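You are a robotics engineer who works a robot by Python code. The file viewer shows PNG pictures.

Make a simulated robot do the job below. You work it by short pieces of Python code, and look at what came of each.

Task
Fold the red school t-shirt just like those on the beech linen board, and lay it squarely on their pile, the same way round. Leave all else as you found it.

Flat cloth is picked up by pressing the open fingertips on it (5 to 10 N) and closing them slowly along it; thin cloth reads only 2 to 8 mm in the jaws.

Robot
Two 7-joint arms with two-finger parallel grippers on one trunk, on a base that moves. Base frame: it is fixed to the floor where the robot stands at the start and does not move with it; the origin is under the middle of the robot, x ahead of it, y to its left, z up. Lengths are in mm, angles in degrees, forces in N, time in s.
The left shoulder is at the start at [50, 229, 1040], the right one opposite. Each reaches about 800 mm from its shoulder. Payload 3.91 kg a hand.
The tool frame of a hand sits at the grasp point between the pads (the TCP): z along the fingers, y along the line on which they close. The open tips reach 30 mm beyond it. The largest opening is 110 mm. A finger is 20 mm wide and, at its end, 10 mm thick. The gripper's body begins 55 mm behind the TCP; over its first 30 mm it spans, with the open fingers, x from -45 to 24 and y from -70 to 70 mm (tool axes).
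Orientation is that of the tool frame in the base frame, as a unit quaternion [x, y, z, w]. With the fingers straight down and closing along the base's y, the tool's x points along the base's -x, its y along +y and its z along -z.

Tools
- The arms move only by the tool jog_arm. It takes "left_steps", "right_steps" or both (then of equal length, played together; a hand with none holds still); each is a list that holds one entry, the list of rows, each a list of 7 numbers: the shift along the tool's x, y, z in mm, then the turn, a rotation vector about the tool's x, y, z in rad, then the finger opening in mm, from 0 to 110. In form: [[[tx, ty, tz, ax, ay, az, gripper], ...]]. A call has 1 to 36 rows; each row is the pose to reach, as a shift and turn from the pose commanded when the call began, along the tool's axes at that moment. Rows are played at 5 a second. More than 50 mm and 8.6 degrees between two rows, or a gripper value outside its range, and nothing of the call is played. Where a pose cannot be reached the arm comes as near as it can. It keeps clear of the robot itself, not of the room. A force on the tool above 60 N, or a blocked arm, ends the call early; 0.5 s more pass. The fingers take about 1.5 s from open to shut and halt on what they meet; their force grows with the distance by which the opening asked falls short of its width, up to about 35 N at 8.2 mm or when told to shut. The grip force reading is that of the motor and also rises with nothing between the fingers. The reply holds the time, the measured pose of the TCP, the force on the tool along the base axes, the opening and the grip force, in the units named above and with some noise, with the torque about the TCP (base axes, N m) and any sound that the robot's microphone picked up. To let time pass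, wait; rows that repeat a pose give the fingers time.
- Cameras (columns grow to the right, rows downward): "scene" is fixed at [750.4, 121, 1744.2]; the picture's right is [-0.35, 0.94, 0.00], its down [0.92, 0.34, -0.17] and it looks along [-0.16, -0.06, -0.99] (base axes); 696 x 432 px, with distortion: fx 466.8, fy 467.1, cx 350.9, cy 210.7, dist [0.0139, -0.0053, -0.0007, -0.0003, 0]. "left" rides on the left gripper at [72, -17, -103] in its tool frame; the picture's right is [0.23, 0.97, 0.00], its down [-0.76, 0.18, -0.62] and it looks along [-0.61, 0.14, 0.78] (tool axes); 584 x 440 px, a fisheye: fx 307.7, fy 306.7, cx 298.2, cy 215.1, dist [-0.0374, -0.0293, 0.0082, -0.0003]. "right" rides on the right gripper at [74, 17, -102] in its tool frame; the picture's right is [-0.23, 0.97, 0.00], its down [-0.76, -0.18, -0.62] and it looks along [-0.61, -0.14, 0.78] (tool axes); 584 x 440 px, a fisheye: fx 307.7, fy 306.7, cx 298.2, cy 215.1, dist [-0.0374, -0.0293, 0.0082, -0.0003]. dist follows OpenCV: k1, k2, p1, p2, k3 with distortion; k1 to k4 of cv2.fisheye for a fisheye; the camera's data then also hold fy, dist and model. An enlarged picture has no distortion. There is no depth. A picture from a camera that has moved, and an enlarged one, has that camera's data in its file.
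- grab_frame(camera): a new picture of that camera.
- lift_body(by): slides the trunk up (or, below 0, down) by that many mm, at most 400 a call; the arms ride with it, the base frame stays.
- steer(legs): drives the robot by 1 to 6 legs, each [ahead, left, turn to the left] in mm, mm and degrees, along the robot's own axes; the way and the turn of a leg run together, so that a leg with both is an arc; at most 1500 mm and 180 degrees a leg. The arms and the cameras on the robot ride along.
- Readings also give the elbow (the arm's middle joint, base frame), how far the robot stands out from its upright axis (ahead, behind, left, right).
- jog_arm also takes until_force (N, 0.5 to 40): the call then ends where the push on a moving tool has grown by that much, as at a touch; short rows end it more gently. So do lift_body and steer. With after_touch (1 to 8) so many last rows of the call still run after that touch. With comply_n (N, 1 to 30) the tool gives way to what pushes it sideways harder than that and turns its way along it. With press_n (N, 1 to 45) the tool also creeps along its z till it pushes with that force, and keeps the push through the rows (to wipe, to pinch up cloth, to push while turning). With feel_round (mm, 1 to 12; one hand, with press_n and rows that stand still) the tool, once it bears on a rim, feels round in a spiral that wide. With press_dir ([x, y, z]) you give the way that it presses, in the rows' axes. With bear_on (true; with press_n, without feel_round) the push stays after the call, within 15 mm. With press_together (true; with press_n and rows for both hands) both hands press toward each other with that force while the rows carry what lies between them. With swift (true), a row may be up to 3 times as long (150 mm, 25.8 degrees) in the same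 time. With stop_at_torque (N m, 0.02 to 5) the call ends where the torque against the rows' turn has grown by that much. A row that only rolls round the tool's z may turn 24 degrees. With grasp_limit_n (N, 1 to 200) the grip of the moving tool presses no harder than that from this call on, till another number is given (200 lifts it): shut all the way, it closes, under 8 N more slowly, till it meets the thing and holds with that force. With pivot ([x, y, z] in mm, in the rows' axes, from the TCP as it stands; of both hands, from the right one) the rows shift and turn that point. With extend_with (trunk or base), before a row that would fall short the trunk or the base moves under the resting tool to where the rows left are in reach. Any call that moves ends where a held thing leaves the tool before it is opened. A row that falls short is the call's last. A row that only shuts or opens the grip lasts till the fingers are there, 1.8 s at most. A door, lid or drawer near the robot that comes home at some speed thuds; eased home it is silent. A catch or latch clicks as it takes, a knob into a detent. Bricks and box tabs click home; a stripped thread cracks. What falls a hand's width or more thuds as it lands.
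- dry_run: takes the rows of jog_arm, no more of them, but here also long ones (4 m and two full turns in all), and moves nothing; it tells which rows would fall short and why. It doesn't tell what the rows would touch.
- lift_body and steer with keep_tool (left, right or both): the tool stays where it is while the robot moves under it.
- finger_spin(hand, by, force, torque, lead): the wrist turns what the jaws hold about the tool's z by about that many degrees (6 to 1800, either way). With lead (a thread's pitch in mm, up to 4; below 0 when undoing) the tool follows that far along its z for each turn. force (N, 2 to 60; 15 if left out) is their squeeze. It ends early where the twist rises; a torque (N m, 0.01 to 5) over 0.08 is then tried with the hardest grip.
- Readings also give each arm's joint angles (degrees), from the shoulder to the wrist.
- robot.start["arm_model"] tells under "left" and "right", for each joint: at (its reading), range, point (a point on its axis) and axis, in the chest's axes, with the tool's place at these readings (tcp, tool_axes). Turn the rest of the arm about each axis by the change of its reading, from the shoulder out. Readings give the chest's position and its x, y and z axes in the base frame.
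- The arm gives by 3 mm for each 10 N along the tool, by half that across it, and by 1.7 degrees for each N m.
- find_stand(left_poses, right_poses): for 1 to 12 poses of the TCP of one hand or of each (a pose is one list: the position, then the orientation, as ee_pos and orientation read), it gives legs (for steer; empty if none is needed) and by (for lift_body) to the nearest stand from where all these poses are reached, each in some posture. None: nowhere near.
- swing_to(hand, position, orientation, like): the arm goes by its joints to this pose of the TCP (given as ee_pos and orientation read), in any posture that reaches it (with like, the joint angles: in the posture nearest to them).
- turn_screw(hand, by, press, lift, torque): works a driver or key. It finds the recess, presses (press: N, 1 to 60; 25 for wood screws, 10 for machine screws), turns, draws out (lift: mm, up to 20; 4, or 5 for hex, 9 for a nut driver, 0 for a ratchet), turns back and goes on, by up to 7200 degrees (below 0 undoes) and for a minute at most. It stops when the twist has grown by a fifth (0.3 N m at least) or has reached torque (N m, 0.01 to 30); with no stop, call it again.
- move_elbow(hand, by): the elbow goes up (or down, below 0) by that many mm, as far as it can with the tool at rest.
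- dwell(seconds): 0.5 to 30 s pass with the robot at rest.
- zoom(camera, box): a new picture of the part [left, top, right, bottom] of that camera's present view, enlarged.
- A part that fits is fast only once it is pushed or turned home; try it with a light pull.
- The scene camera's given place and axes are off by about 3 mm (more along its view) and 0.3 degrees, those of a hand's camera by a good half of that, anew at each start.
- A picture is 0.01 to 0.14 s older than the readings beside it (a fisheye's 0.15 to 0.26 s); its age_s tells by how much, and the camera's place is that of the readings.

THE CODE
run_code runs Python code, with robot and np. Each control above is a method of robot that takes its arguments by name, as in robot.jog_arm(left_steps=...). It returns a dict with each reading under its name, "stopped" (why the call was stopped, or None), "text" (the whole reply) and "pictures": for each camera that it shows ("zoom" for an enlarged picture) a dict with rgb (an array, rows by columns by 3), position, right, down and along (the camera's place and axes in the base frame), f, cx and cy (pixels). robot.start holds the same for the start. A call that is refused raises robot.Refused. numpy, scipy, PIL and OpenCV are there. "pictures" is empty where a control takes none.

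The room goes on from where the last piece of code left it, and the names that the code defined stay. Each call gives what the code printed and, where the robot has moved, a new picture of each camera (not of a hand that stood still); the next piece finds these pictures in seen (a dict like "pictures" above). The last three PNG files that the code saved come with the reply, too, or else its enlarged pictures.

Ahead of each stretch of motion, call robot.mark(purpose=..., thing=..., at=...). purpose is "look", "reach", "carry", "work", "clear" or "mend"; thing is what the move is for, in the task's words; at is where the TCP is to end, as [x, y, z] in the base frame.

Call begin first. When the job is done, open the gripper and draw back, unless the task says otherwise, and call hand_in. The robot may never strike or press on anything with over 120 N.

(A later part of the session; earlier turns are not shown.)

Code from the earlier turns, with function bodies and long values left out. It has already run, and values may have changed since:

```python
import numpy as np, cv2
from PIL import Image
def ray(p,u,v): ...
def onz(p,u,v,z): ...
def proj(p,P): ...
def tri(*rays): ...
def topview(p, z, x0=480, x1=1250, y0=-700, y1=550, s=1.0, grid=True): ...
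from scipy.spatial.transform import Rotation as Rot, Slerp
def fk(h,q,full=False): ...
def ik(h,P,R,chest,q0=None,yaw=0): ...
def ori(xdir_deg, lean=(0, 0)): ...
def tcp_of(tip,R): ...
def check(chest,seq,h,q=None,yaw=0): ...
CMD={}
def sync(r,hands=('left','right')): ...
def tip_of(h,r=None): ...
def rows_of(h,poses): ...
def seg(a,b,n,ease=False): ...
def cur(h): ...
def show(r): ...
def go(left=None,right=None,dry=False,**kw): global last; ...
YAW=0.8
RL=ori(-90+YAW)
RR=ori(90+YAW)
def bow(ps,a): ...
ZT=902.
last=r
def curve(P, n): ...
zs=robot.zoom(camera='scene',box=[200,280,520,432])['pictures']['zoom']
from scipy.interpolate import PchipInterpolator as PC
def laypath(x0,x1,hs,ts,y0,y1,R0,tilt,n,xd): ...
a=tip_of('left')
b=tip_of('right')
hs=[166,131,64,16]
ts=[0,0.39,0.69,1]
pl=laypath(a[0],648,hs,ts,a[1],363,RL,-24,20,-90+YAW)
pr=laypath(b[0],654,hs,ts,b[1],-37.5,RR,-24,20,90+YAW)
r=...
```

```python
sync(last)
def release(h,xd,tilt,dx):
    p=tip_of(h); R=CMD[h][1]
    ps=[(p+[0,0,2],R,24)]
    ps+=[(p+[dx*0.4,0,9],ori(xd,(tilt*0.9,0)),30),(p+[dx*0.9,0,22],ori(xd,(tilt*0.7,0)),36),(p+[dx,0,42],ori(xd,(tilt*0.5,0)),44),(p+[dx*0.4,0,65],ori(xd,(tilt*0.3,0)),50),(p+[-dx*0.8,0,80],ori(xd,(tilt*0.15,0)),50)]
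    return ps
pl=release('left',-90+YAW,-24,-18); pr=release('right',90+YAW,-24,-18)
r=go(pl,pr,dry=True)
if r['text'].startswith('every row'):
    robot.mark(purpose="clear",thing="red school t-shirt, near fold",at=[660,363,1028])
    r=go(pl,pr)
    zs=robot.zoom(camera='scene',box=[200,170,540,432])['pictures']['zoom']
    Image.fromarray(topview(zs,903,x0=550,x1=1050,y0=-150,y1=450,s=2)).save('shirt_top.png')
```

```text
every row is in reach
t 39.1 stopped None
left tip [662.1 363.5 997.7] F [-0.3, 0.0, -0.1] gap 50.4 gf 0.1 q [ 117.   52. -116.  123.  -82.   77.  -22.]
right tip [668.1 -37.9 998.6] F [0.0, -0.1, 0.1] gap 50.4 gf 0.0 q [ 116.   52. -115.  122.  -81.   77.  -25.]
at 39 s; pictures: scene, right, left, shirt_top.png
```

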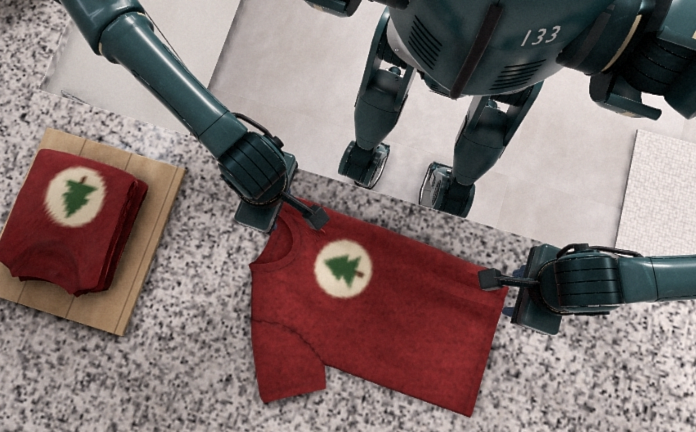

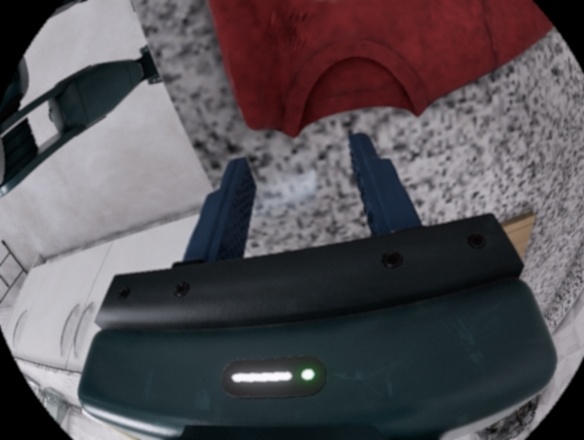

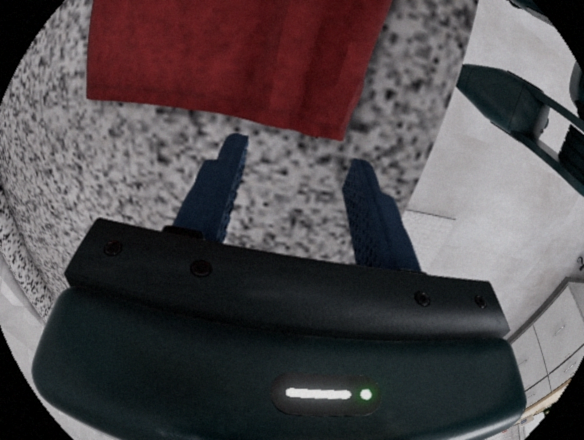

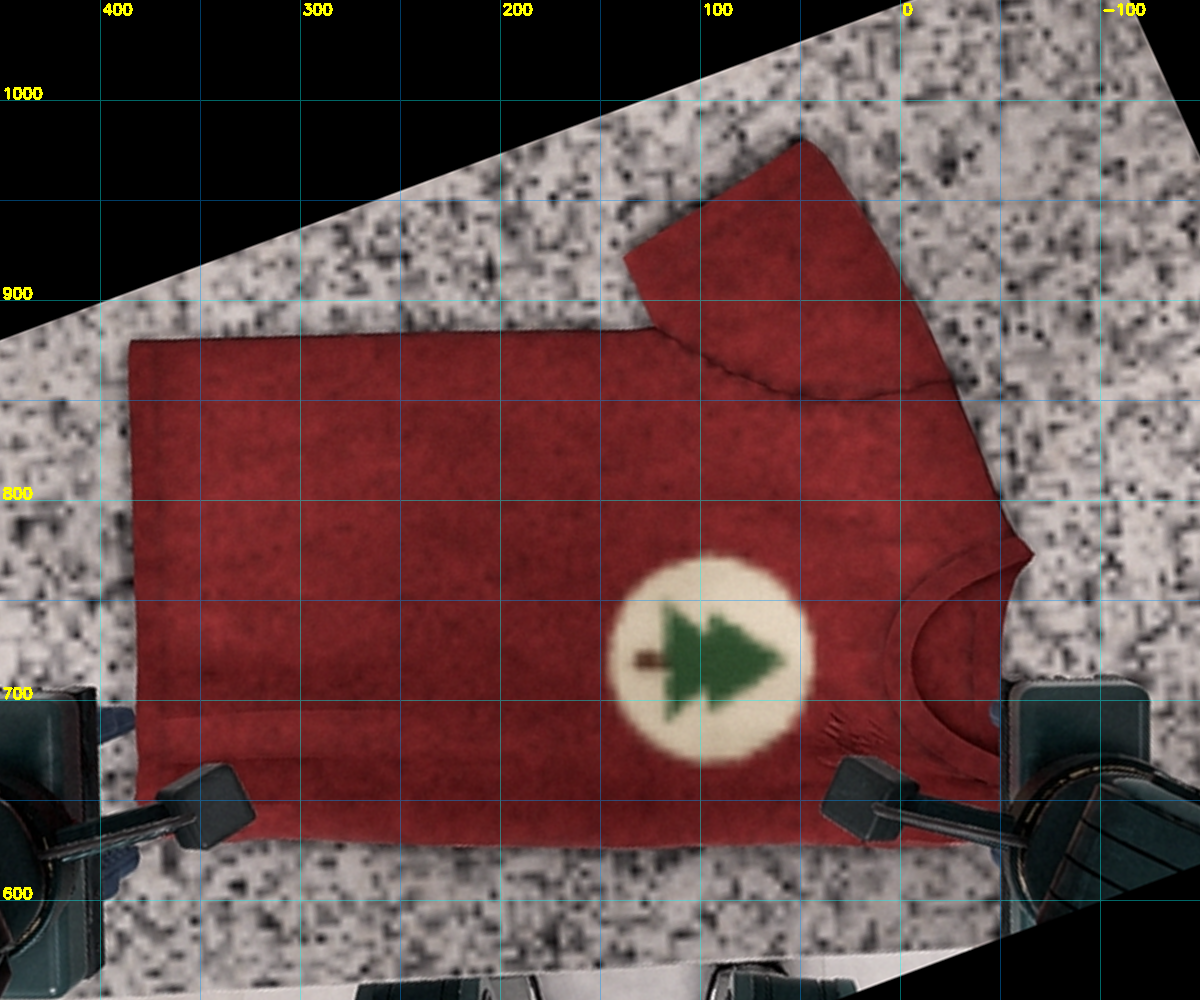

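```python
S3=dict(seen)
L,Rr=S3['left'],S3['right']
print('hem far',onz(L,86,98,902).round(1),'hem near fold',onz(L,343,139,906).round(1),'fold edge',onz(L,389,5,906).round(1))
print('collar near',onz(Rr,294,136,906).round(1),'collar far',onz(Rr,419,115,903).round(1),'shoulder fold',onz(Rr,247,126,906).round(1),onz(Rr,211,5,906).round(1),'far shoulder',onz(Rr,440,96,902).round(1),onz(Rr,495,70,902).round(1))
a=topview(L,904,x0=580,x1=950,y0=200,y1=450,s=2); b=topview(Rr,904,x0=580,x1=950,y0=-130,y1=120,s=2)
Image.fromarray(np.hstack([a,b])).save('tv.png')
for chest in [np.array([274,162,1190.]),np.array([310,162,1190.])]:
  print(chest)
  for h,y,xd in [('left',363,-90),('right',-30,90)]:
    seq=[('pinch2',(805,y,902),ori(xd)),('top2',(605,y,1060),ori(xd)),('mid',(722,y,957),ori(xd,(30,0))),('lay2',(783,y,918),ori(xd,(30,0))),('rel',(800,y,945),ori(xd,(20,0)))]
    check(chest,seq,h,last[h+'_joint angles'])
```

```text
hem far [874.7 387.3 902. ] hem near fold [627.7 379.3 906. ] fold edge [627.2 264.  906. ]
collar near [665.8 -60.  906. ] collar far [773.1 -63.2 903. ] shoulder fold [632.3 -42.  906. ] [633.1  60.5 906. ] far shoulder [795.1 -48.4 902. ] [859.2 -26.3 902. ]
[ 274.  162. 1190.]
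l pinch2     [  98.   34. -115.   82.  -80.   70.  -45.] 0.0 0.0 elbow [ 590.  549. 1219.]
l top2       [ 123.   56. -107.  130.  -69.   87.  -20.] 0.0 0.0 elbow [ 485.  638. 1287.]
l mid        [  97.   32. -110.   74.  -61.   99.  -50.] 0.0 0.0 elbow [ 597.  537. 1216.]
l lay2       [  90.   19. -111.   47.  -63.  102.  -64.] 0.0 0.0 elbow [ 623.  474. 1182.]
l rel        [  95.   24. -110.   58.  -66.   95.  -59.] 0.0 0.0 elbow [ 614.  500. 1210.]
r pinch2     [  98.   33. -115.   82.  -80.   71.  -44.] 0.0 0.0 elbow [ 593. -220. 1219.]
r top2       [ 123.   54. -107.  129.  -69.   86.  -19.] 0.0 0.0 elbow [ 492. -308. 1291.]
r mid        [  97.   31. -109.   74.  -60.   99.  -49.] 0.0 0.0 elbow [ 600. -208. 1215.]
r lay2       [  90.   18. -111.   47.  -62.  102.  -63.] 0.0 0.0 elbow [ 625. -144. 1182.]
r rel        [  95.   23. -110.   58.  -66.   95.  -58.] 0.0 0.0 elbow [ 616. -171. 1210.]
[ 310.  162. 1190.]
l pinch2     [ 100.   38. -117.   92.  -82.   69.  -39.] 0.0 0.0 elbow [ 612.  569. 1226.]
l top2       [ 126.   59. -107.  137.  -67.   87.  -16.] 0.0 0.0 elbow [ 506.  647. 1288.]
l mid        [  99.   37. -111.   86.  -60.   96.  -45.] 0.0 0.0 elbow [ 618.  560. 1223.]
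l lay2       [  92.   26. -112.   63.  -62.   98.  -57.] 0.0 0.0 elbow [ 646.  512. 1195.]
l rel        [  98.   30. -111.   72.  -66.   92.  -52.] 0.0 0.0 elbow [ 636.  531. 1220.]
r pinch2     [ 100.   37. -117.   92.  -82.   69.  -38.] 0.0 0.0 elbow [ 616. -239. 1226.]
r top2       [ 125.   57. -107.  136.  -67.   86.  -14.] 0.0 0.0 elbow [ 514. -316. 1293.]
r mid        [  99.   35. -111.   85.  -60.   96.  -44.] 0.0 0.0 elbow [ 622. -231. 1223.]
r lay2       [  92.   25. -112.   63.  -61.   97.  -56.] 0.0 0.0 elbow [ 648. -182. 1194.]
r rel        [  97.   29. -111.   72.  -66.   92.  -52.] 0.0 0.0 elbow [ 638. -202. 1220.]
at 39 s; pictures: tv.png
```

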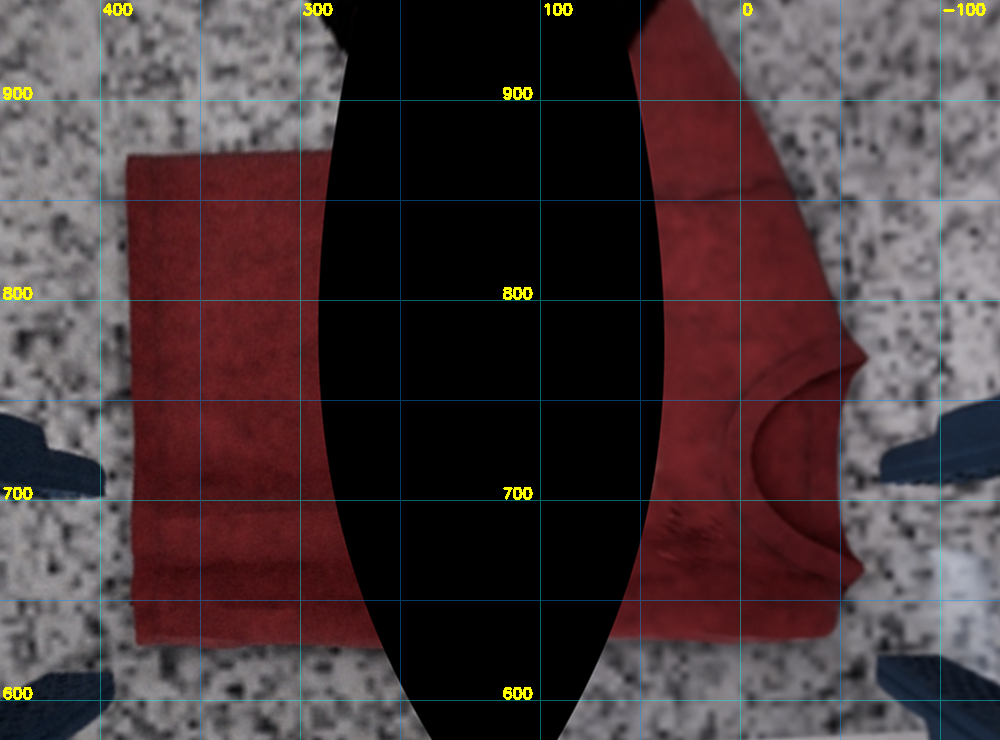

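```python
YAW=0.8
robot.mark(purpose="reach",thing="red school t-shirt, far fold line",at=[805,367,932])
def reach(h,goal,R,g,n=9,over=45):
    a=cur(h); goal=np.array(goal,float)
    ps=curve([a[0],[goal[0],goal[1],max(a[0][2]-10,goal[2]+over)],goal+[0,0,over*0.5],goal],n)
    s=seg(a,(goal,R,g),n-2); s+=[s[-1]]*2
    return [(p,q[1],q[2]) for p,q in zip(ps,s)]
pl=reach('left',[805,367,908],RL,50); pr=reach('right',[809,-22,909],RR,50)
r=go(pl,pr)
r=go([pl[-1]]*6,[pr[-1]]*6,press_n=7)
```

```text
t 41.4 stopped None
left tip [805.3 368.4 908. ] F [-0.2, 0.1, 0.0] gap 50.4 gf 0.1 q [  99.   35. -115.   83.  -80.   71.  -44.]
right tip [809.2 -22.9 908.8] F [0.3, 0.1, 0.1] gap 50.4 gf 0.1 q [  99.   32. -115.   81.  -79.   71.  -45.]
t 42.8 stopped None
left tip [805.3 368.6 901.3] F [-0.6, 0.8, 7.2] gap 50.4 gf 0.3 q [  98.   35. -115.   82.  -80.   70.  -45.]
right tip [809.  -22.8 903. ] F [-0.1, -0.7, 7.4] gap 50.4 gf 0.1 q [  98.   31. -115.   81.  -79.   70.  -45.]
at 43 s; pictures: scene, right, left
```

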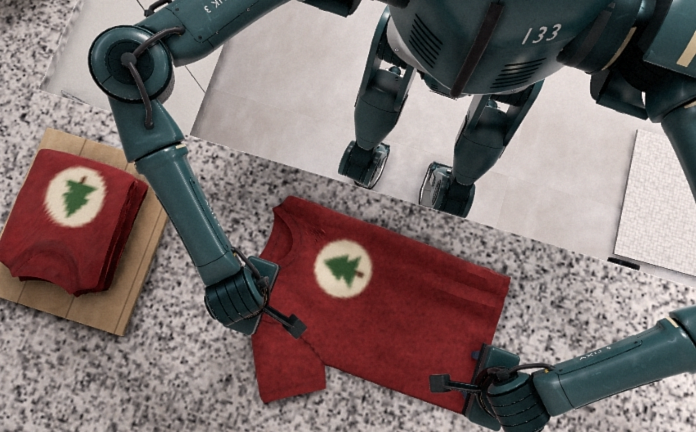

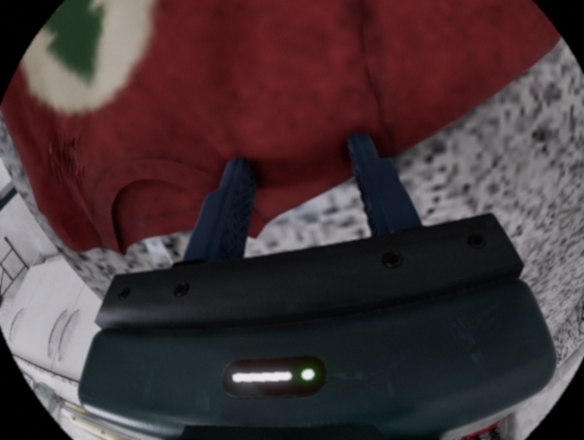

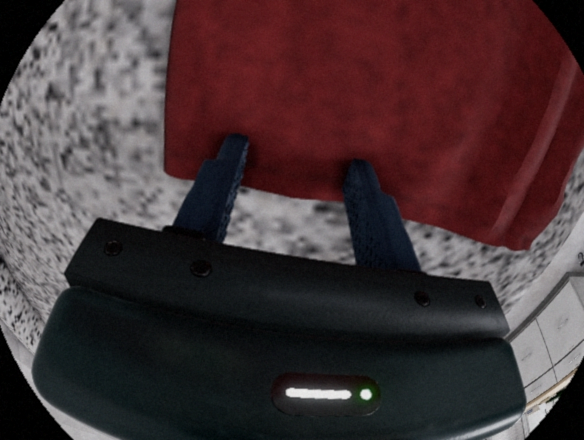

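```python
robot.mark(purpose="work",thing="red school t-shirt, pinch far fold line",at=[783,368,931])
gs=[46,42,38,34,30,26,22,18,14,0,0]
cl,cr=cur('left'),cur('right')
sh=lambda g: np.array([-(50-max(g,8))/2,0,0])
r=go([(cl[0]+sh(g),cl[1],g) for g in gs],[(cr[0]+sh(g),cr[1],g) for g in gs],press_n=7,grasp_limit_n=32)
```

```text
t 45.3 stopped None
left tip [785.6 367.9 901.2] F [1.6, -0.1, 7.1] gap 4.8 gf 6.3 q [  99.   37. -116.   88.  -82.   70.  -41.]
right tip [789.8 -21.7 903. ] F [2.0, 0.8, 7.0] gap 4.8 gf 7.9 q [  99.   34. -116.   87.  -81.   69.  -41.]
at 45 s; pictures: scene, right, left
```

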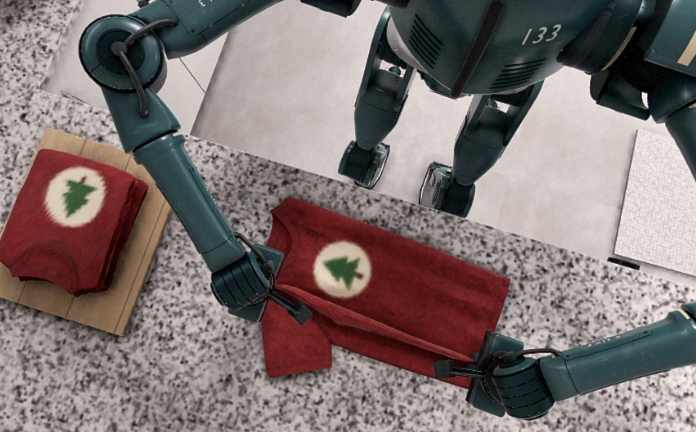

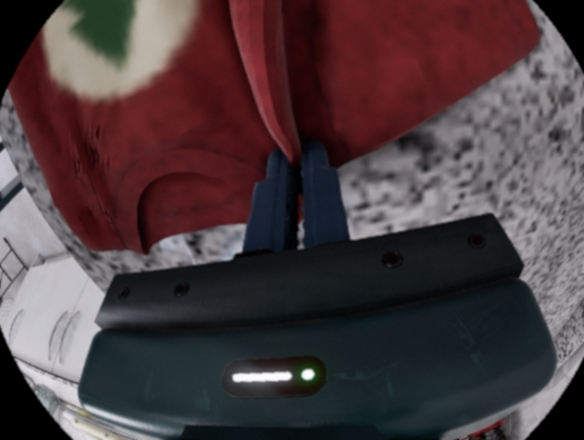

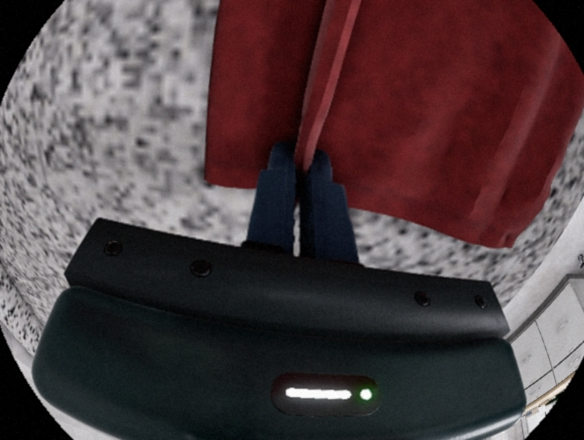

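```python
r=robot.jog_arm(left_steps=[[[0,0,0,0,0,0,0]]],right_steps=[[[0,0,0,0,0,0,0]]],grasp_limit_n=30); show(r); last=r
sync(last)
if min(r['left_grip_force'],r['right_grip_force'])>15:
    robot.mark(purpose="work",thing="red school t-shirt, fold far side under",at=[620,368,1098])
    a=tip_of('left'); b=tip_of('right')
    pl=[(p,RL,0) for p in curve([a,[743,368,ZT+97],[678,367.5,ZT+163],[620,367,ZT+168]],16)]
    pr=[(p,RR,0) for p in curve([b,[747,-24,ZT+97],[682,-25.5,ZT+163],[624,-26.5,ZT+169]],16)]
    r=go(pl,pr)
    r=robot.zoom(camera='scene',box=[200,130,540,340])
```

```text
t 46.1 stopped None
left tip [784.9 367.8 901.1] F [1.6, -0.4, 6.8] gap 3.9 gf 34.7 q [  99.   37. -116.   88.  -82.   70.  -41.]
right tip [789.3 -21.7 903. ] F [1.9, 0.5, 6.7] gap 3.9 gf 34.7 q [  99.   34. -116.   87.  -81.   69.  -41.]
t 49.8 stopped None
left tip [ 620.2  366.8 1067.6] F [0.0, -1.6, -0.2] gap 3.9 gf 35.0 q [ 123.   56. -107.  126.  -69.   88.  -22.]
right tip [ 623.7  -27.7 1068.7] F [0.5, 1.7, -0.3] gap 3.9 gf 34.9 q [ 124.   52. -108.  125.  -68.   87.  -22.]
at 50 s; pictures: scene, right, left, 066_zoom.png
```

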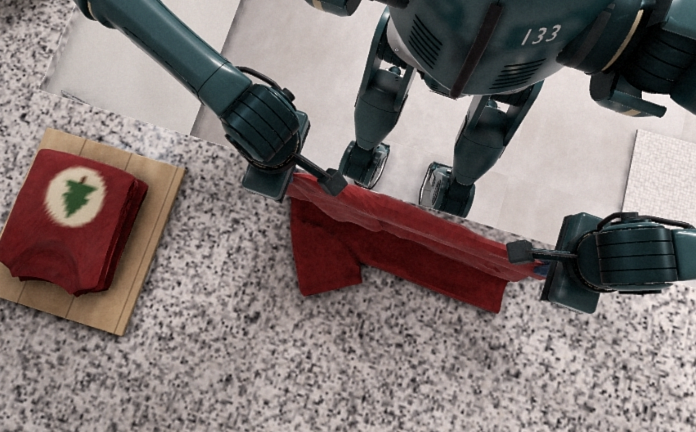

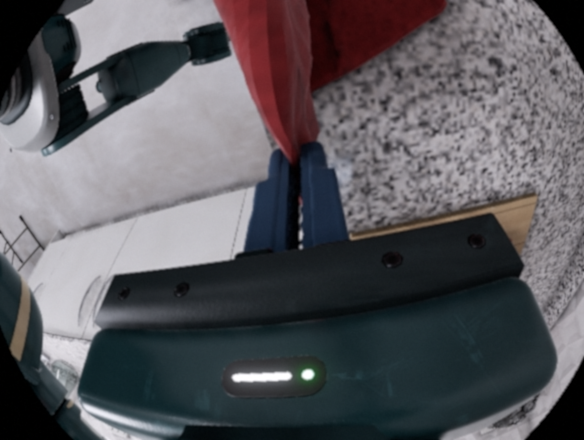

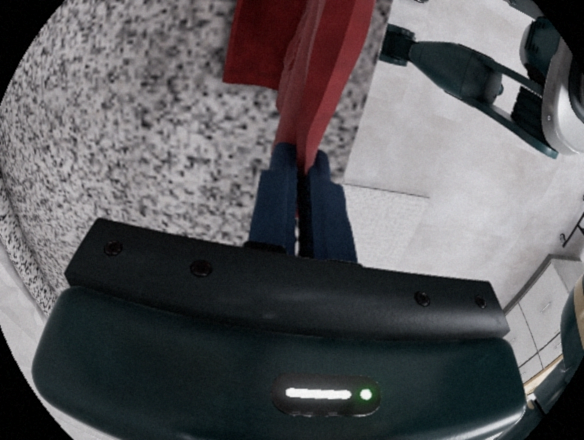

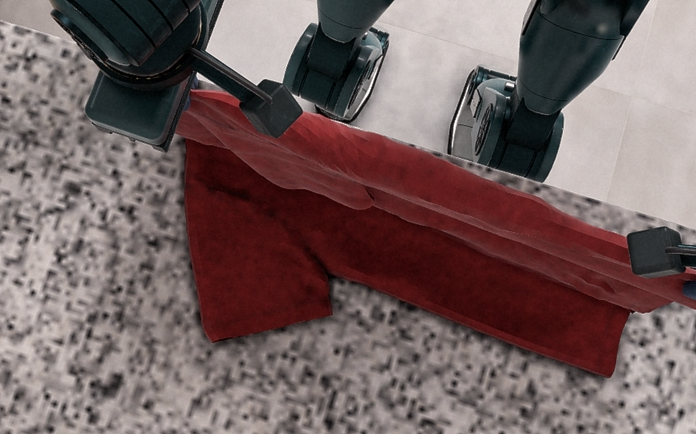

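```python
zs=robot.zoom(camera='scene',box=[200,130,540,340])['pictures']['zoom']
for n,(u,v),zz in [('near sleeve tip',(211,342),[902]),('near sleeve low',(332,315),[902]),('armpit',(332,277),[902]),('flap hem',(612,378),[902]),('far sleeve corner',(374,205),[930,950,970]),('far sleeve tip',(275,186),[905,920,940]),('far side',(500,265),[1010]),('far side hem',(640,312),[1010])]:
    print(n,[onz(zs,u,v,z).round(0) for z in zz])
r=robot.zoom(camera='scene',box=[275,165,405,255])
r=robot.zoom(camera='right',box=[200,0,460,180])
```

```text
near sleeve tip [array([791.,  46., 902.])]
near sleeve low [array([733., 136., 902.])]
armpit [array([702., 125., 902.])]
flap hem [array([699., 380., 902.])]
far sleeve corner [array([633., 137., 930.]), array([636., 137., 950.]), array([639., 136., 970.])]
far sleeve tip [array([644.,  49., 905.]), array([646.,  51., 920.]), array([649.,  52., 940.])]
far side [array([ 655.,  241., 1010.])]
far side hem [array([ 651.,  352., 1010.])]
at 51 s; pictures: 068_zoom.png, 069_zoom.png, 070_zoom.png
```

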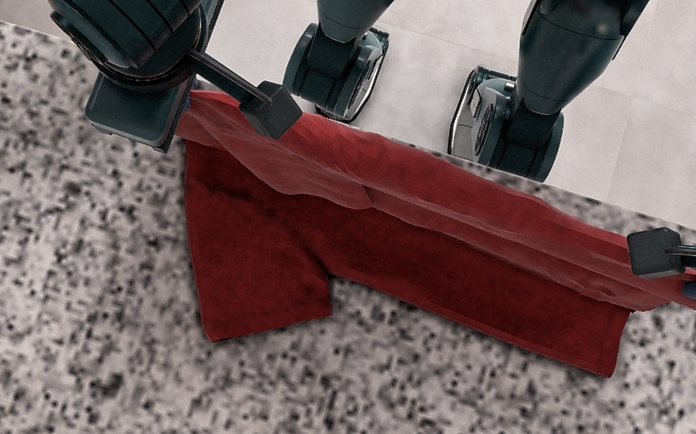

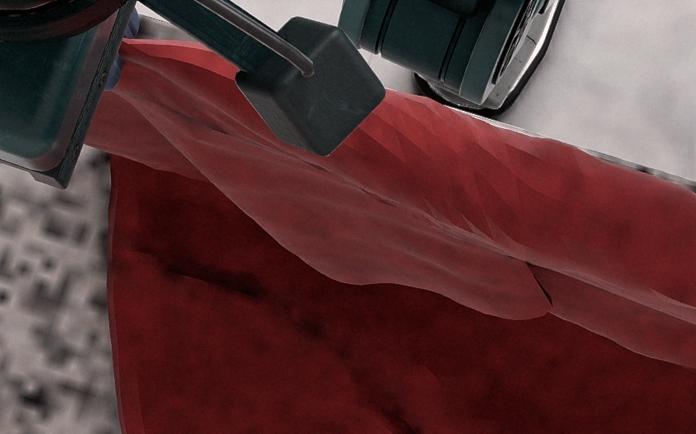

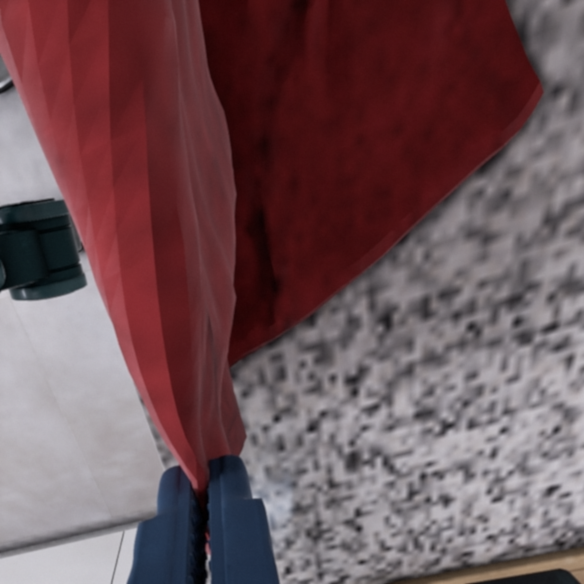

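```python
sync(last)
a=tip_of('left'); b=tip_of('right')
K=np.array([[0,622,166,0],[2,619,154,3],[5,645,140,9],[8,675,112,17],[11,700,80,24],[14,725,48,30],[17,755,27,30],[21,788,15,30]],float)
f=PC(K[:,0],K[:,1:]); pl=[];pr=[]
for i in range(1,22):
    x,h,t=f(i)
    pl.append((np.array([x-2,a[1]+0.8*i/21,ZT+h]),ori(-90+YAW,(t,0)),0))
    pr.append((np.array([x+2,b[1]+2.3*i/21,ZT+h+1]),ori(90+YAW,(t,0)),0))
r=go(pl,pr,dry=True)
if r['text'].startswith('every row'):
    robot.mark(purpose="work",thing="red school t-shirt, fold far side under",at=[801,367,943])
    r=go(pl,pr)
    zs=robot.zoom(camera='scene',box=[200,170,540,432])['pictures']['zoom']
    Image.fromarray(topview(zs,906,x0=550,x1=950,y0=-150,y1=450,s=2)).save('shirt_top.png')
```

```text
every row is in reach
t 55.4 stopped None
left tip [786.2 368.  917. ] F [-0.1, -0.5, -0.2] gap 3.9 gf 35.2 q [  91.   19. -114.   46.  -60.  101.  -65.]
right tip [789.9 -25.4 916.9] F [-0.5, 0.9, -0.3] gap 3.9 gf 35.1 q [  90.   15. -114.   43.  -59.  102.  -66.]
at 55 s; pictures: scene, right, left, shirt_top.png
```

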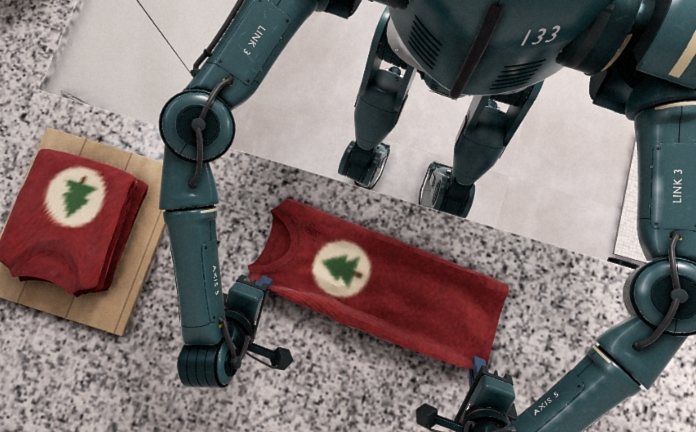

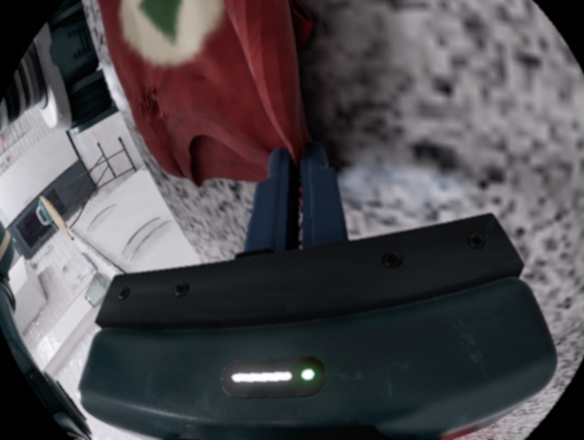

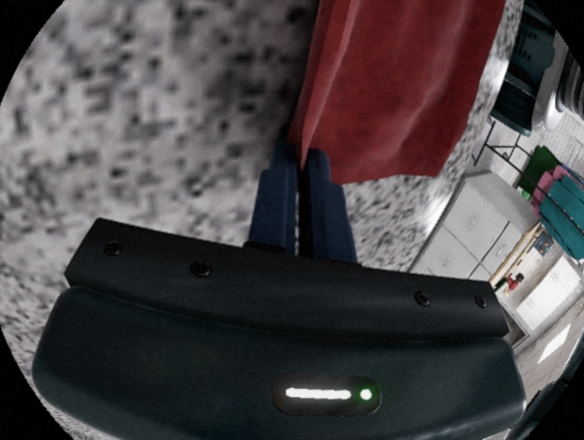

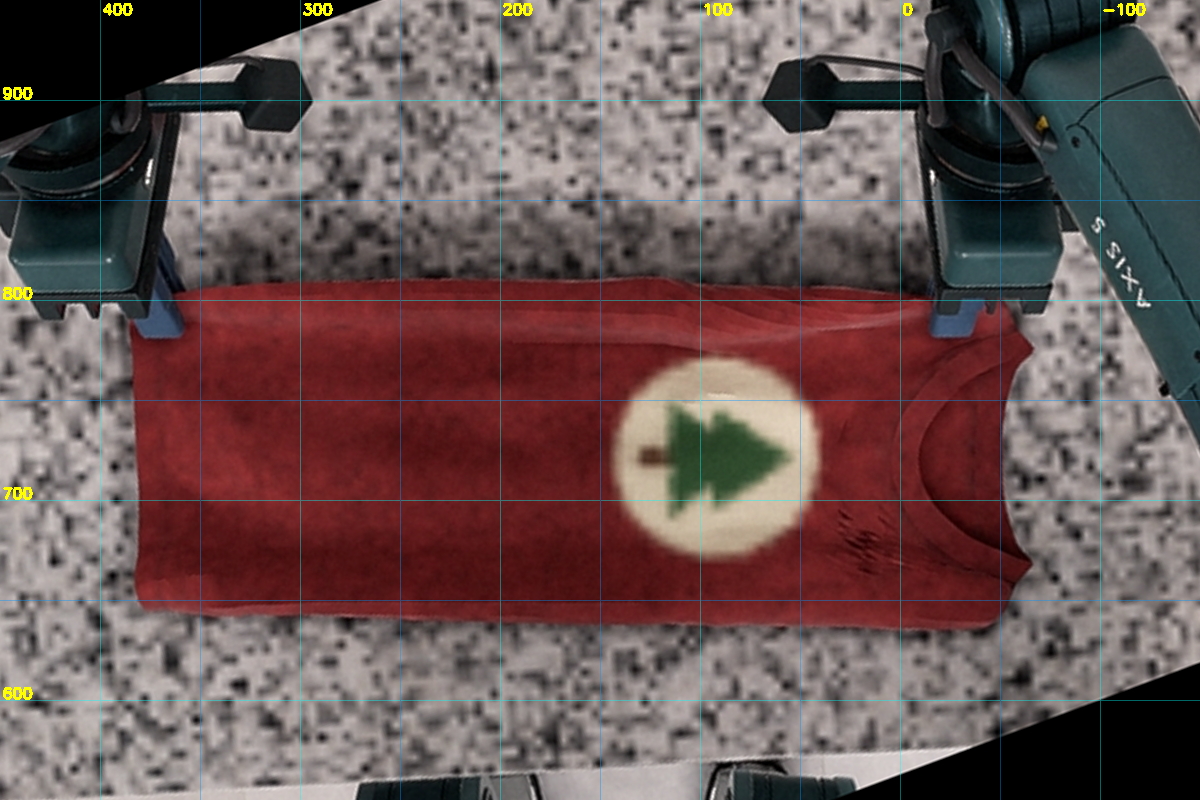

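```python
r=robot.zoom(camera='right',box=[130,0,400,200])
r=robot.zoom(camera='left',box=[250,0,520,210])
r=robot.zoom(camera='scene',box=[235,185,415,345])
```

```text
at 56 s; pictures: 075_zoom.png, 076_zoom.png, 077_zoom.png
```

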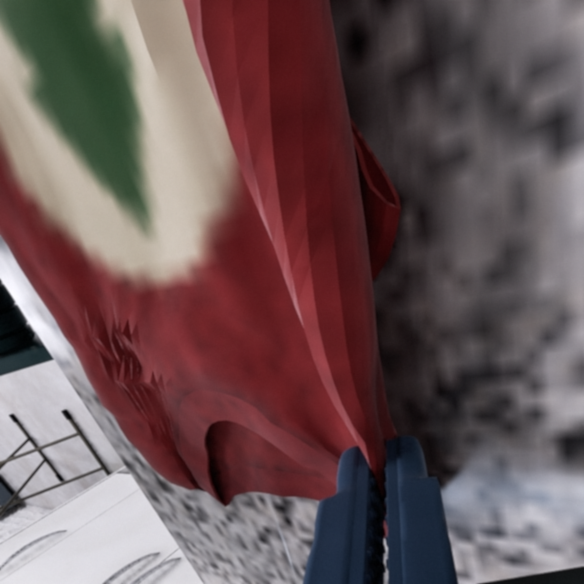

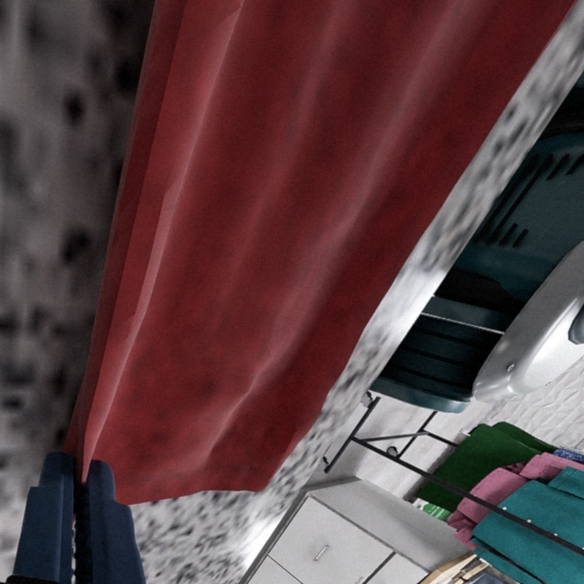

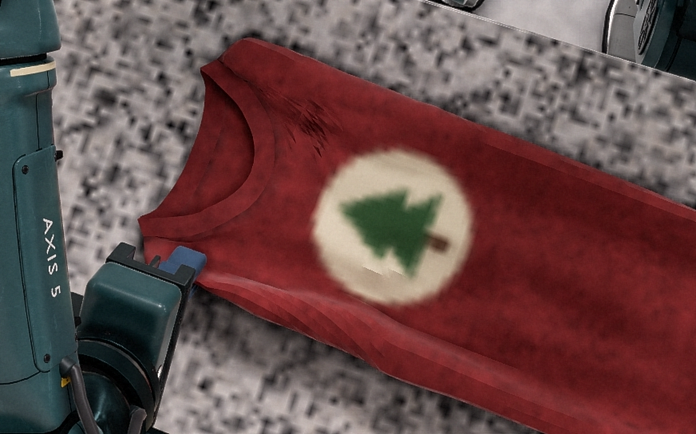

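```python
sync(last)
def release2(h,xd,tilt,dx,dy):
    p=tip_of(h); R=CMD[h][1]
    ps=[(p+[0,0,3],R,24)]
    ps+=[(p+[dx*0.4,0,10],ori(xd,(tilt*0.9,0)),30),(p+[dx*0.9,0,22],ori(xd,(tilt*0.72,0)),36),(p+[dx,0,42],ori(xd,(tilt*0.52,0)),44),(p+[dx*0.6,dy*0.3,65],ori(xd,(tilt*0.32,0)),50),(p+[-dx*0.3,dy,85],ori(xd,(tilt*0.15,0)),50)]
    return ps
pl=release2('left',-90+YAW,30,18,-10); pr=release2('right',90+YAW,30,18,0)
r=go(pl,pr,dry=True)
if r['text'].startswith('every row'):
    robot.mark(purpose="clear",thing="red school t-shirt, far fold",at=[783,358,1032])
    r=go(pl,pr)
    zs=robot.zoom(camera='scene',box=[200,170,540,432])['pictures']['zoom']
    Image.fromarray(topview(zs,908,x0=550,x1=950,y0=-150,y1=450,s=2)).save('shirt_top.png')
```

```text
every row is in reach
t 57.2 stopped None
left tip [ 780.5  358.6 1001.9] F [0.0, 0.4, -0.2] gap 50.1 gf 0.1 q [ 109.   36. -114.   86.  -70.   83.  -44.]
right tip [ 784.5  -25.  1002.3] F [0.4, 0.1, 0.0] gap 50.4 gf 0.1 q [ 110.   33. -114.   84.  -69.   82.  -46.]
at 57 s; pictures: scene, right, left, shirt_top.png
```

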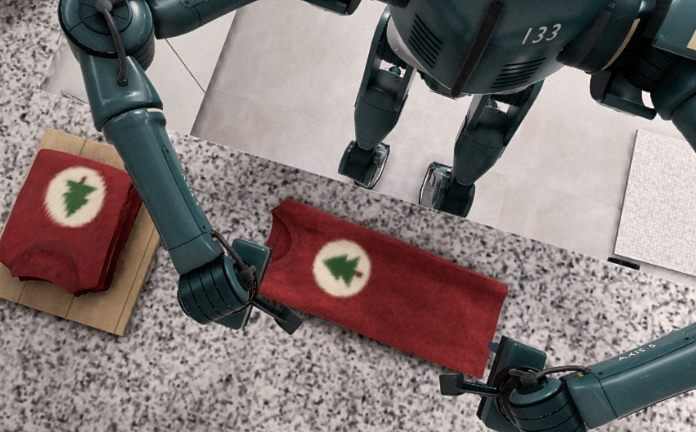

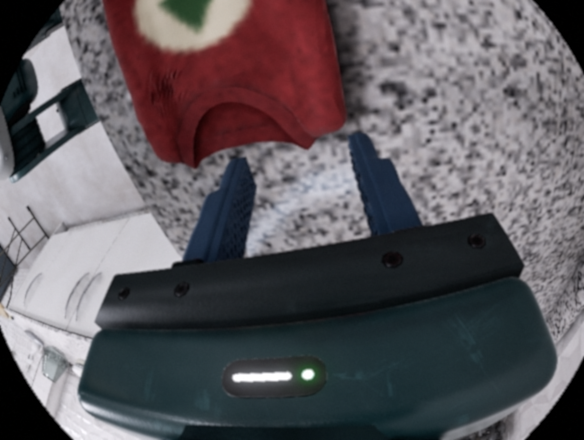

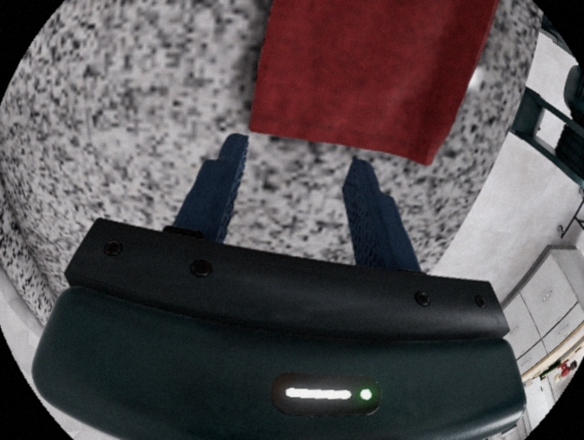

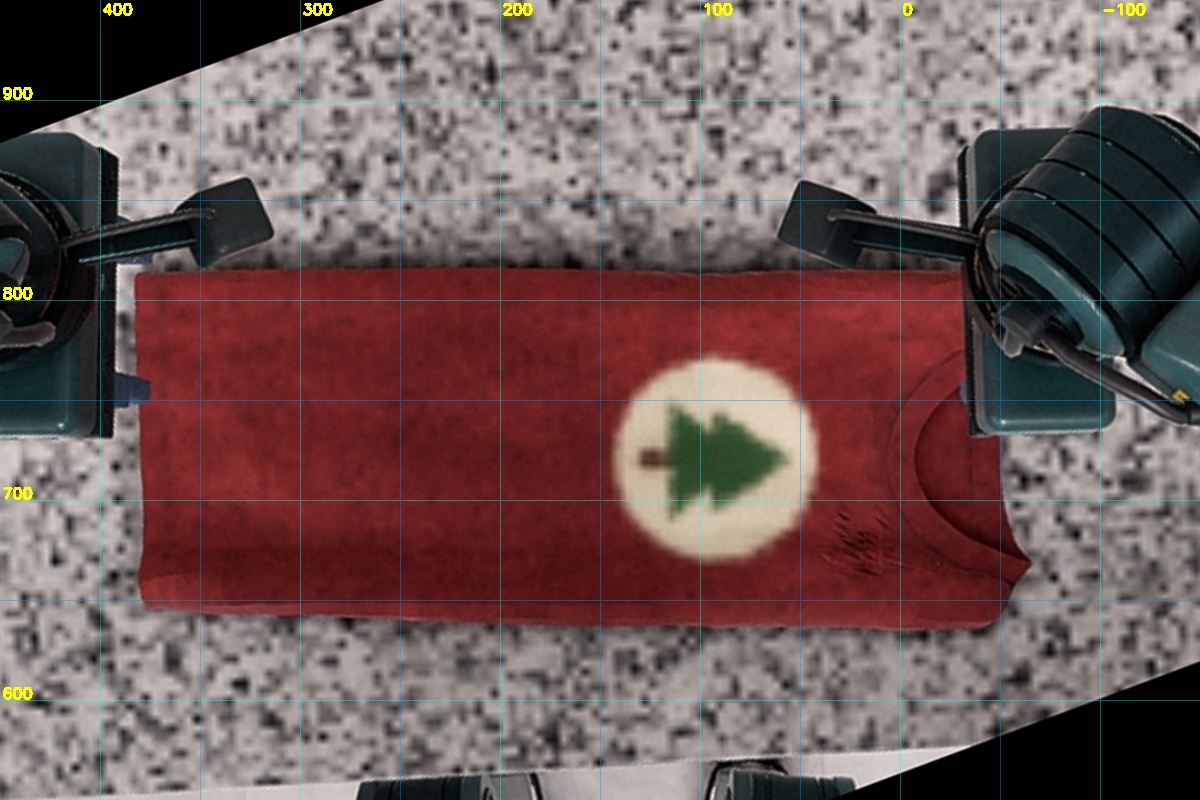

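```python
r=robot.zoom(camera='left',box=[230,0,510,190]); zl=r['pictures']['zoom']
r=robot.zoom(camera='scene',box=[390,240,530,390])
r=robot.zoom(camera='right',box=[90,0,370,190])
```

```text
at 57 s; pictures: 082_zoom.png, 083_zoom.png, 084_zoom.png
```

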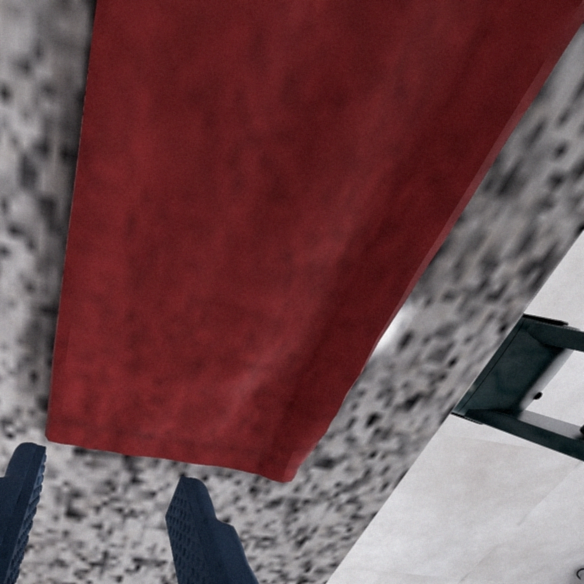

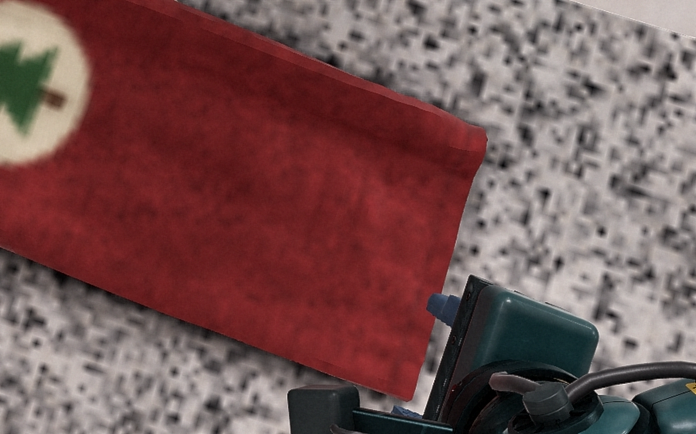

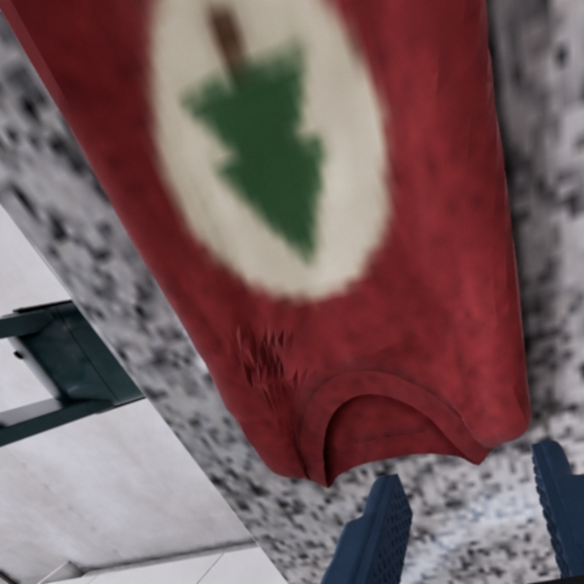

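```python
def pair(c,psi,d=67,sr=19,sl=19,lean=0,opt='I'):
    # c: middle of tips; psi: heading of axis right->left; sr, sl: splay; lean: >0 hands lean to heading psi+90
    a=np.radians(psi); ax=np.array([np.cos(a),np.sin(a),0]); n=np.array([-np.sin(a),np.cos(a),0])
    Rl=Rot.from_rotvec(-ax*np.radians(lean)).as_matrix()
    Rr_=Rl@Rot.from_rotvec(-n*np.radians(sr)).as_matrix()@ori(psi)
    Rl_=Rl@Rot.from_rotvec(n*np.radians(sl)).as_matrix()@ori(psi+180 if opt=='I' else psi)
    c=np.array(c,float)
    return (c+d*ax,Rl_),(c-d*ax,Rr_)
for opt,sr,sl in [('I',22,17),('O',10,7)]:
    print('==',opt)
    st=[('pinch',(274,162,1190),0,[725,162,905],0,0),('up',(274,162,1190),0,[725,162,1130],0,0),('turn',(274,162,1190),0,[740,150,1200],45,10),('turned',(274,162,1190),0,[780,110,1200],90,20),
        ('far',(315,-290,1190),3.5,[935,-365,1185],94.5,25),('mid',(315,-290,1190),3.5,[830,-374,1090],94.5,28),('end',(315,-290,1190),3.5,[722,-383,990],94.5,30)]
    for i,h in enumerate(['left','right']):
        q=last[h+'_joint angles']
        for n,ch,yaw,c,psi,lean in st:
            tip,R=pair(c,psi,67,sr,sl,lean,opt)[i]
            q=check(np.array(ch,float),[(n,tip,R)],h,q,yaw)
```

```text
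== I
l pinch      [  88.   -3. -105.   42.  -68.   91. -137.] 0.0 0.0 elbow [ 632.  354. 1173.]
l up         [ 108.   -7.  -98.   31.  -60.  113. -138.] 0.0 0.0 elbow [ 615.  331. 1282.]
l turn       [117.  17. -96.  62. -51.  94. -88.] 0.0 0.0 elbow [ 593.  464. 1327.]
l turned     [ 128.   24. -104.   89.  -65.   69.  -29.] 0.0 0.0 elbow [ 556.  499. 1367.]
l far        [ 119.    5. -105.   59.  -68.   67.  -40.] 0.0 0.0 elbow [ 638.  -52. 1337.]
l mid        [ 121.   15. -111.   99.  -88.   53.   -7.] 0.0 0.0 elbow [ 628.    2. 1343.]
l end        [ 112.   13. -112.  123. -118.   60.   28.] 0.0 0.0 elbow [ 652.   -9. 1298.]
r pinch      [  79.   16.  -96.  118. -125.   92.  103.] 0.0 0.0 elbow [ 621. -134. 1130.]
r up         [100.  14. -72. 113. -95. 109.  97.] 0.0 0.0 elbow [ 623. -123. 1251.]
r turn       [101.  27. -61. 111. -90. 107.  36.] 0.0 0.0 elbow [ 600. -194. 1256.]
r turned     [ 93.  37. -55.  96. -89.  97. -34.] 0.0 0.0 elbow [ 579. -242. 1213.]
r far        [ 92.  35. -57.  73. -94.  90. -59.] 0.0 0.0 elbow [ 627. -684. 1210.]
r mid        [ 76.  56. -57. 112. -97.  78. -44.] 0.0 0.0 elbow [ 549. -766. 1155.]
r end        [  60.   74.  -63.  138. -112.   60.  -32.] 0.0 0.0 elbow [ 457. -813. 1148.]
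== O
l pinch      [  99.    0. -121.   60.  -60.   73.   50.] 0.0 0.0 elbow [ 632.  374. 1226.]
l up         [ 118.   -1. -112.   51.  -50.   97.   47.] 0.0 0.0 elbow [ 602.  369. 1327.]
l turn       [ 130.   14. -115.   68.  -42.   84.   90.] 0.0 0.0 elbow [ 562.  448. 1381.]
l turned     [ 146.   10. -128.   85.  -44.   63.  143.] 0.0 0.0 elbow [ 507.  427. 1438.]
l far        [ 130.   -7. -129.   52.  -46.   65.  135.] 0.0 0.0 elbow [ 608. -114. 1376.]
l mid        [ 144.   -7. -137.   94.  -53.   38.  163.] 0.0 0.0 elbow [ 555. -110. 1431.]
l end        [ 157.  -21. -142.  116.  -42.   13.  170.] 23.8 5.7 elbow [ 491. -184. 1446.]
r pinch      [  93.   15. -106.  111. -103.   76.   98.] 0.0 0.0 elbow [ 628. -128. 1201.]
r up         [113.  16. -85. 104. -76.  96.  89.] 0.0 0.0 elbow [ 602. -136. 1309.]
r turn       [115.  24. -78. 100. -77. 104.  33.] 0.0 0.0 elbow [ 585. -178. 1318.]
r turned     [109.  36. -76.  95. -85.  95. -31.] 0.0 0.0 elbow [ 571. -233. 1279.]
r far        [105.  35. -78.  74. -91.  87. -53.] 0.0 0.0 elbow [ 621. -679. 1264.]
r mid        [ 97.  54. -81. 113. -99.  79. -33.] 0.0 0.0 elbow [ 563. -757. 1216.]
r end        [  85.   67.  -87.  140. -119.   72.  -16.] 0.0 0.0 elbow [ 504. -796. 1178.]
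at 57 s; pictures: none, as the robot has not moved
```

```python
sync(last)
def approach(sr,sl,d=67,g=50,c=(725,162),zt=918,n=18):
    (pl_,Rl_),(pr_,Rr_)=pair([c[0],c[1],zt],0,d,sr,sl,0,'I')
    out=[]
    for h,p,R in (('left',pl_,Rl_),('right',pr_,Rr_)):
        a=cur(h)
        ps=curve([a[0],a[0]*0.6+p*0.4+[0,0,30],p+[0,0,85]+(a[0]-p)*[0,0.15,0],p+[0,0,55],p],n)
        s=seg(a,(p,R,g),n-4); s+=[s[-1]]*4
        out.append([(x,q[1],q[2]) for x,q in zip(ps,s)])
    return out
for sr,sl in [(10,8),(14,10),(17,13),(20,15),(22,17),(25,20)]:
    print(sr,sl,end=': ')
    pl,pr=approach(sr,sl); go(pl,pr,dry=True)
```

```text
10 8: every row is in reach
14 10: every row is in reach
17 13: every row is in reach
20 15: every row is in reach
22 17: every row is in reach
25 20: every row is in reach
at 57 s; pictures: scene
```

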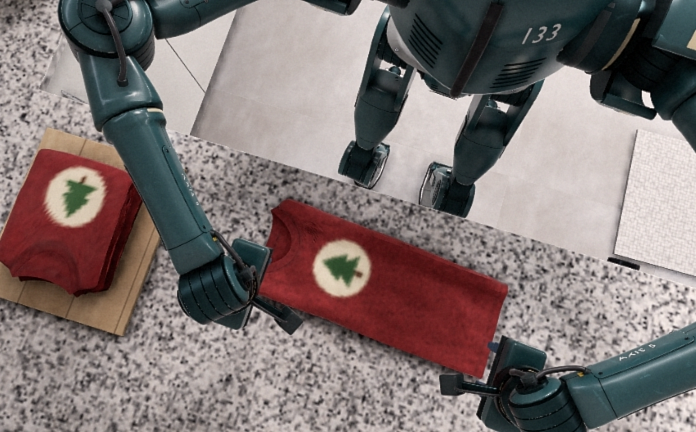

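```python
SR,SL=21,16
def campts(h,tip,R):
    s=-1 if h=='left' else 1
    o=np.array([73,17*s,-103.]); rt=np.array([-0.23*s,0.97,0]); dn=np.array([-0.76,-0.18*s,-0.62]); al=np.array([-0.61,-0.14*s,0.78])
    P=[o+a*rt+b*dn-c*al for a in (-21,0,21) for b in (-21,0,21) for c in (0,12,25)]
    P+=[[x,y,z] for x in (-45,-10,24) for y in (-70,-35,0,35,70) for z in (-55,-85,-110)]
    P+=[[50*np.cos(t),50*np.sin(t),z] for t in np.linspace(0,6.28,12) for z in (-130,-160,-190,-220)]
    return tcp_of(tip,R)+np.array(P)@R.T
from scipy.spatial.distance import cdist
def clear(pl,pr): return [round(cdist(campts('left',a[0],a[1]),campts('right',b[0],b[1])).min()) for a,b in zip(pl,pr)]
pl,pr=approach(SR,SL,d=70,g=56,c=(725,162),zt=922,n=18)
print(clear(pl,pr))
r=go(pl,pr,dry=True)
if r['text'].startswith('every row') and min(clear(pl,pr))>15:
    robot.mark(purpose="reach",thing="red school t-shirt, middle fold line",at=[803,162,951])
    r=go(pl,pr)
```

```text
[137, 111, 85, 61, 40, 23, 9, 7, 11, 8, 5, 8, 16, 24, 23, 22, 22, 22]
every row is in reach
at 57 s; pictures: scene
```

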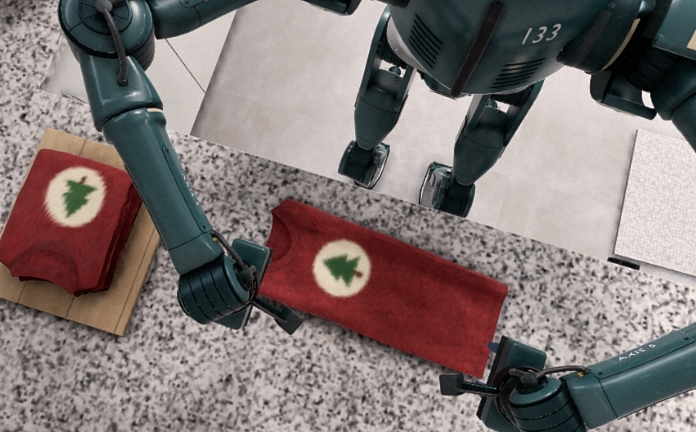

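```python
def ss(t): t=np.clip(t,0,1); return t*t*(3-2*t)
def approach2(sr,sl,d,g,c,zt,n=20):
    (pl_,Rl_),(pr_,Rr_)=pair([c[0],c[1],zt],0,d,sr,sl,0,'I')
    out=[]
    for h,p,R in (('left',pl_,Rl_),('right',pr_,Rr_)):
        a=cur(h); sl_=Slerp([0,1],Rot.from_matrix([a[1],R])); ps=[]
        for i in range(1,n+1):
            t=i/n; u=min(t/0.7,1); u=0.75*u+0.25*ss(u)
            ps.append((np.array([a[0][0]+(p[0]-a[0][0])*ss(t/0.65),a[0][1]+(p[1]-a[0][1])*ss((t-0.08)/0.85),a[0][2]+(p[2]-a[0][2])*ss((t-0.4)/0.6)]),sl_(u).as_matrix(),a[2]+(g-a[2])*(t>0.3)))
        out.append(ps)
    return out
pl,pr=approach2(SR,SL,70,56,(725,162),922)
print(clear(pl,pr))
r=go(pl,pr,dry=True)
if r['text'].startswith('every row') and min(clear(pl,pr))>15:
    robot.mark(purpose="reach",thing="red school t-shirt, middle fold line",at=[803,162,951])
    r=go(pl,pr)
```

```text
[170, 177, 176, 170, 160, 148, 135, 120, 105, 91, 77, 65, 53, 43, 32, 28, 24, 22, 22, 22]
every row is in reach
t 61.6 stopped None
left tip [795.2 161.7 921.6] F [0.0, 0.0, -0.1] gap 56.1 gf 0.2 q [  89.   -3. -104.   43.  -69.   92. -136.]
right tip [654.9 162.  923.1] F [0.6, -0.3, 0.3] gap 56.4 gf 0.0 q [ 111.    7. -120.  119. -105.   64.  115.]
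at 62 s; pictures: scene, right, left
```

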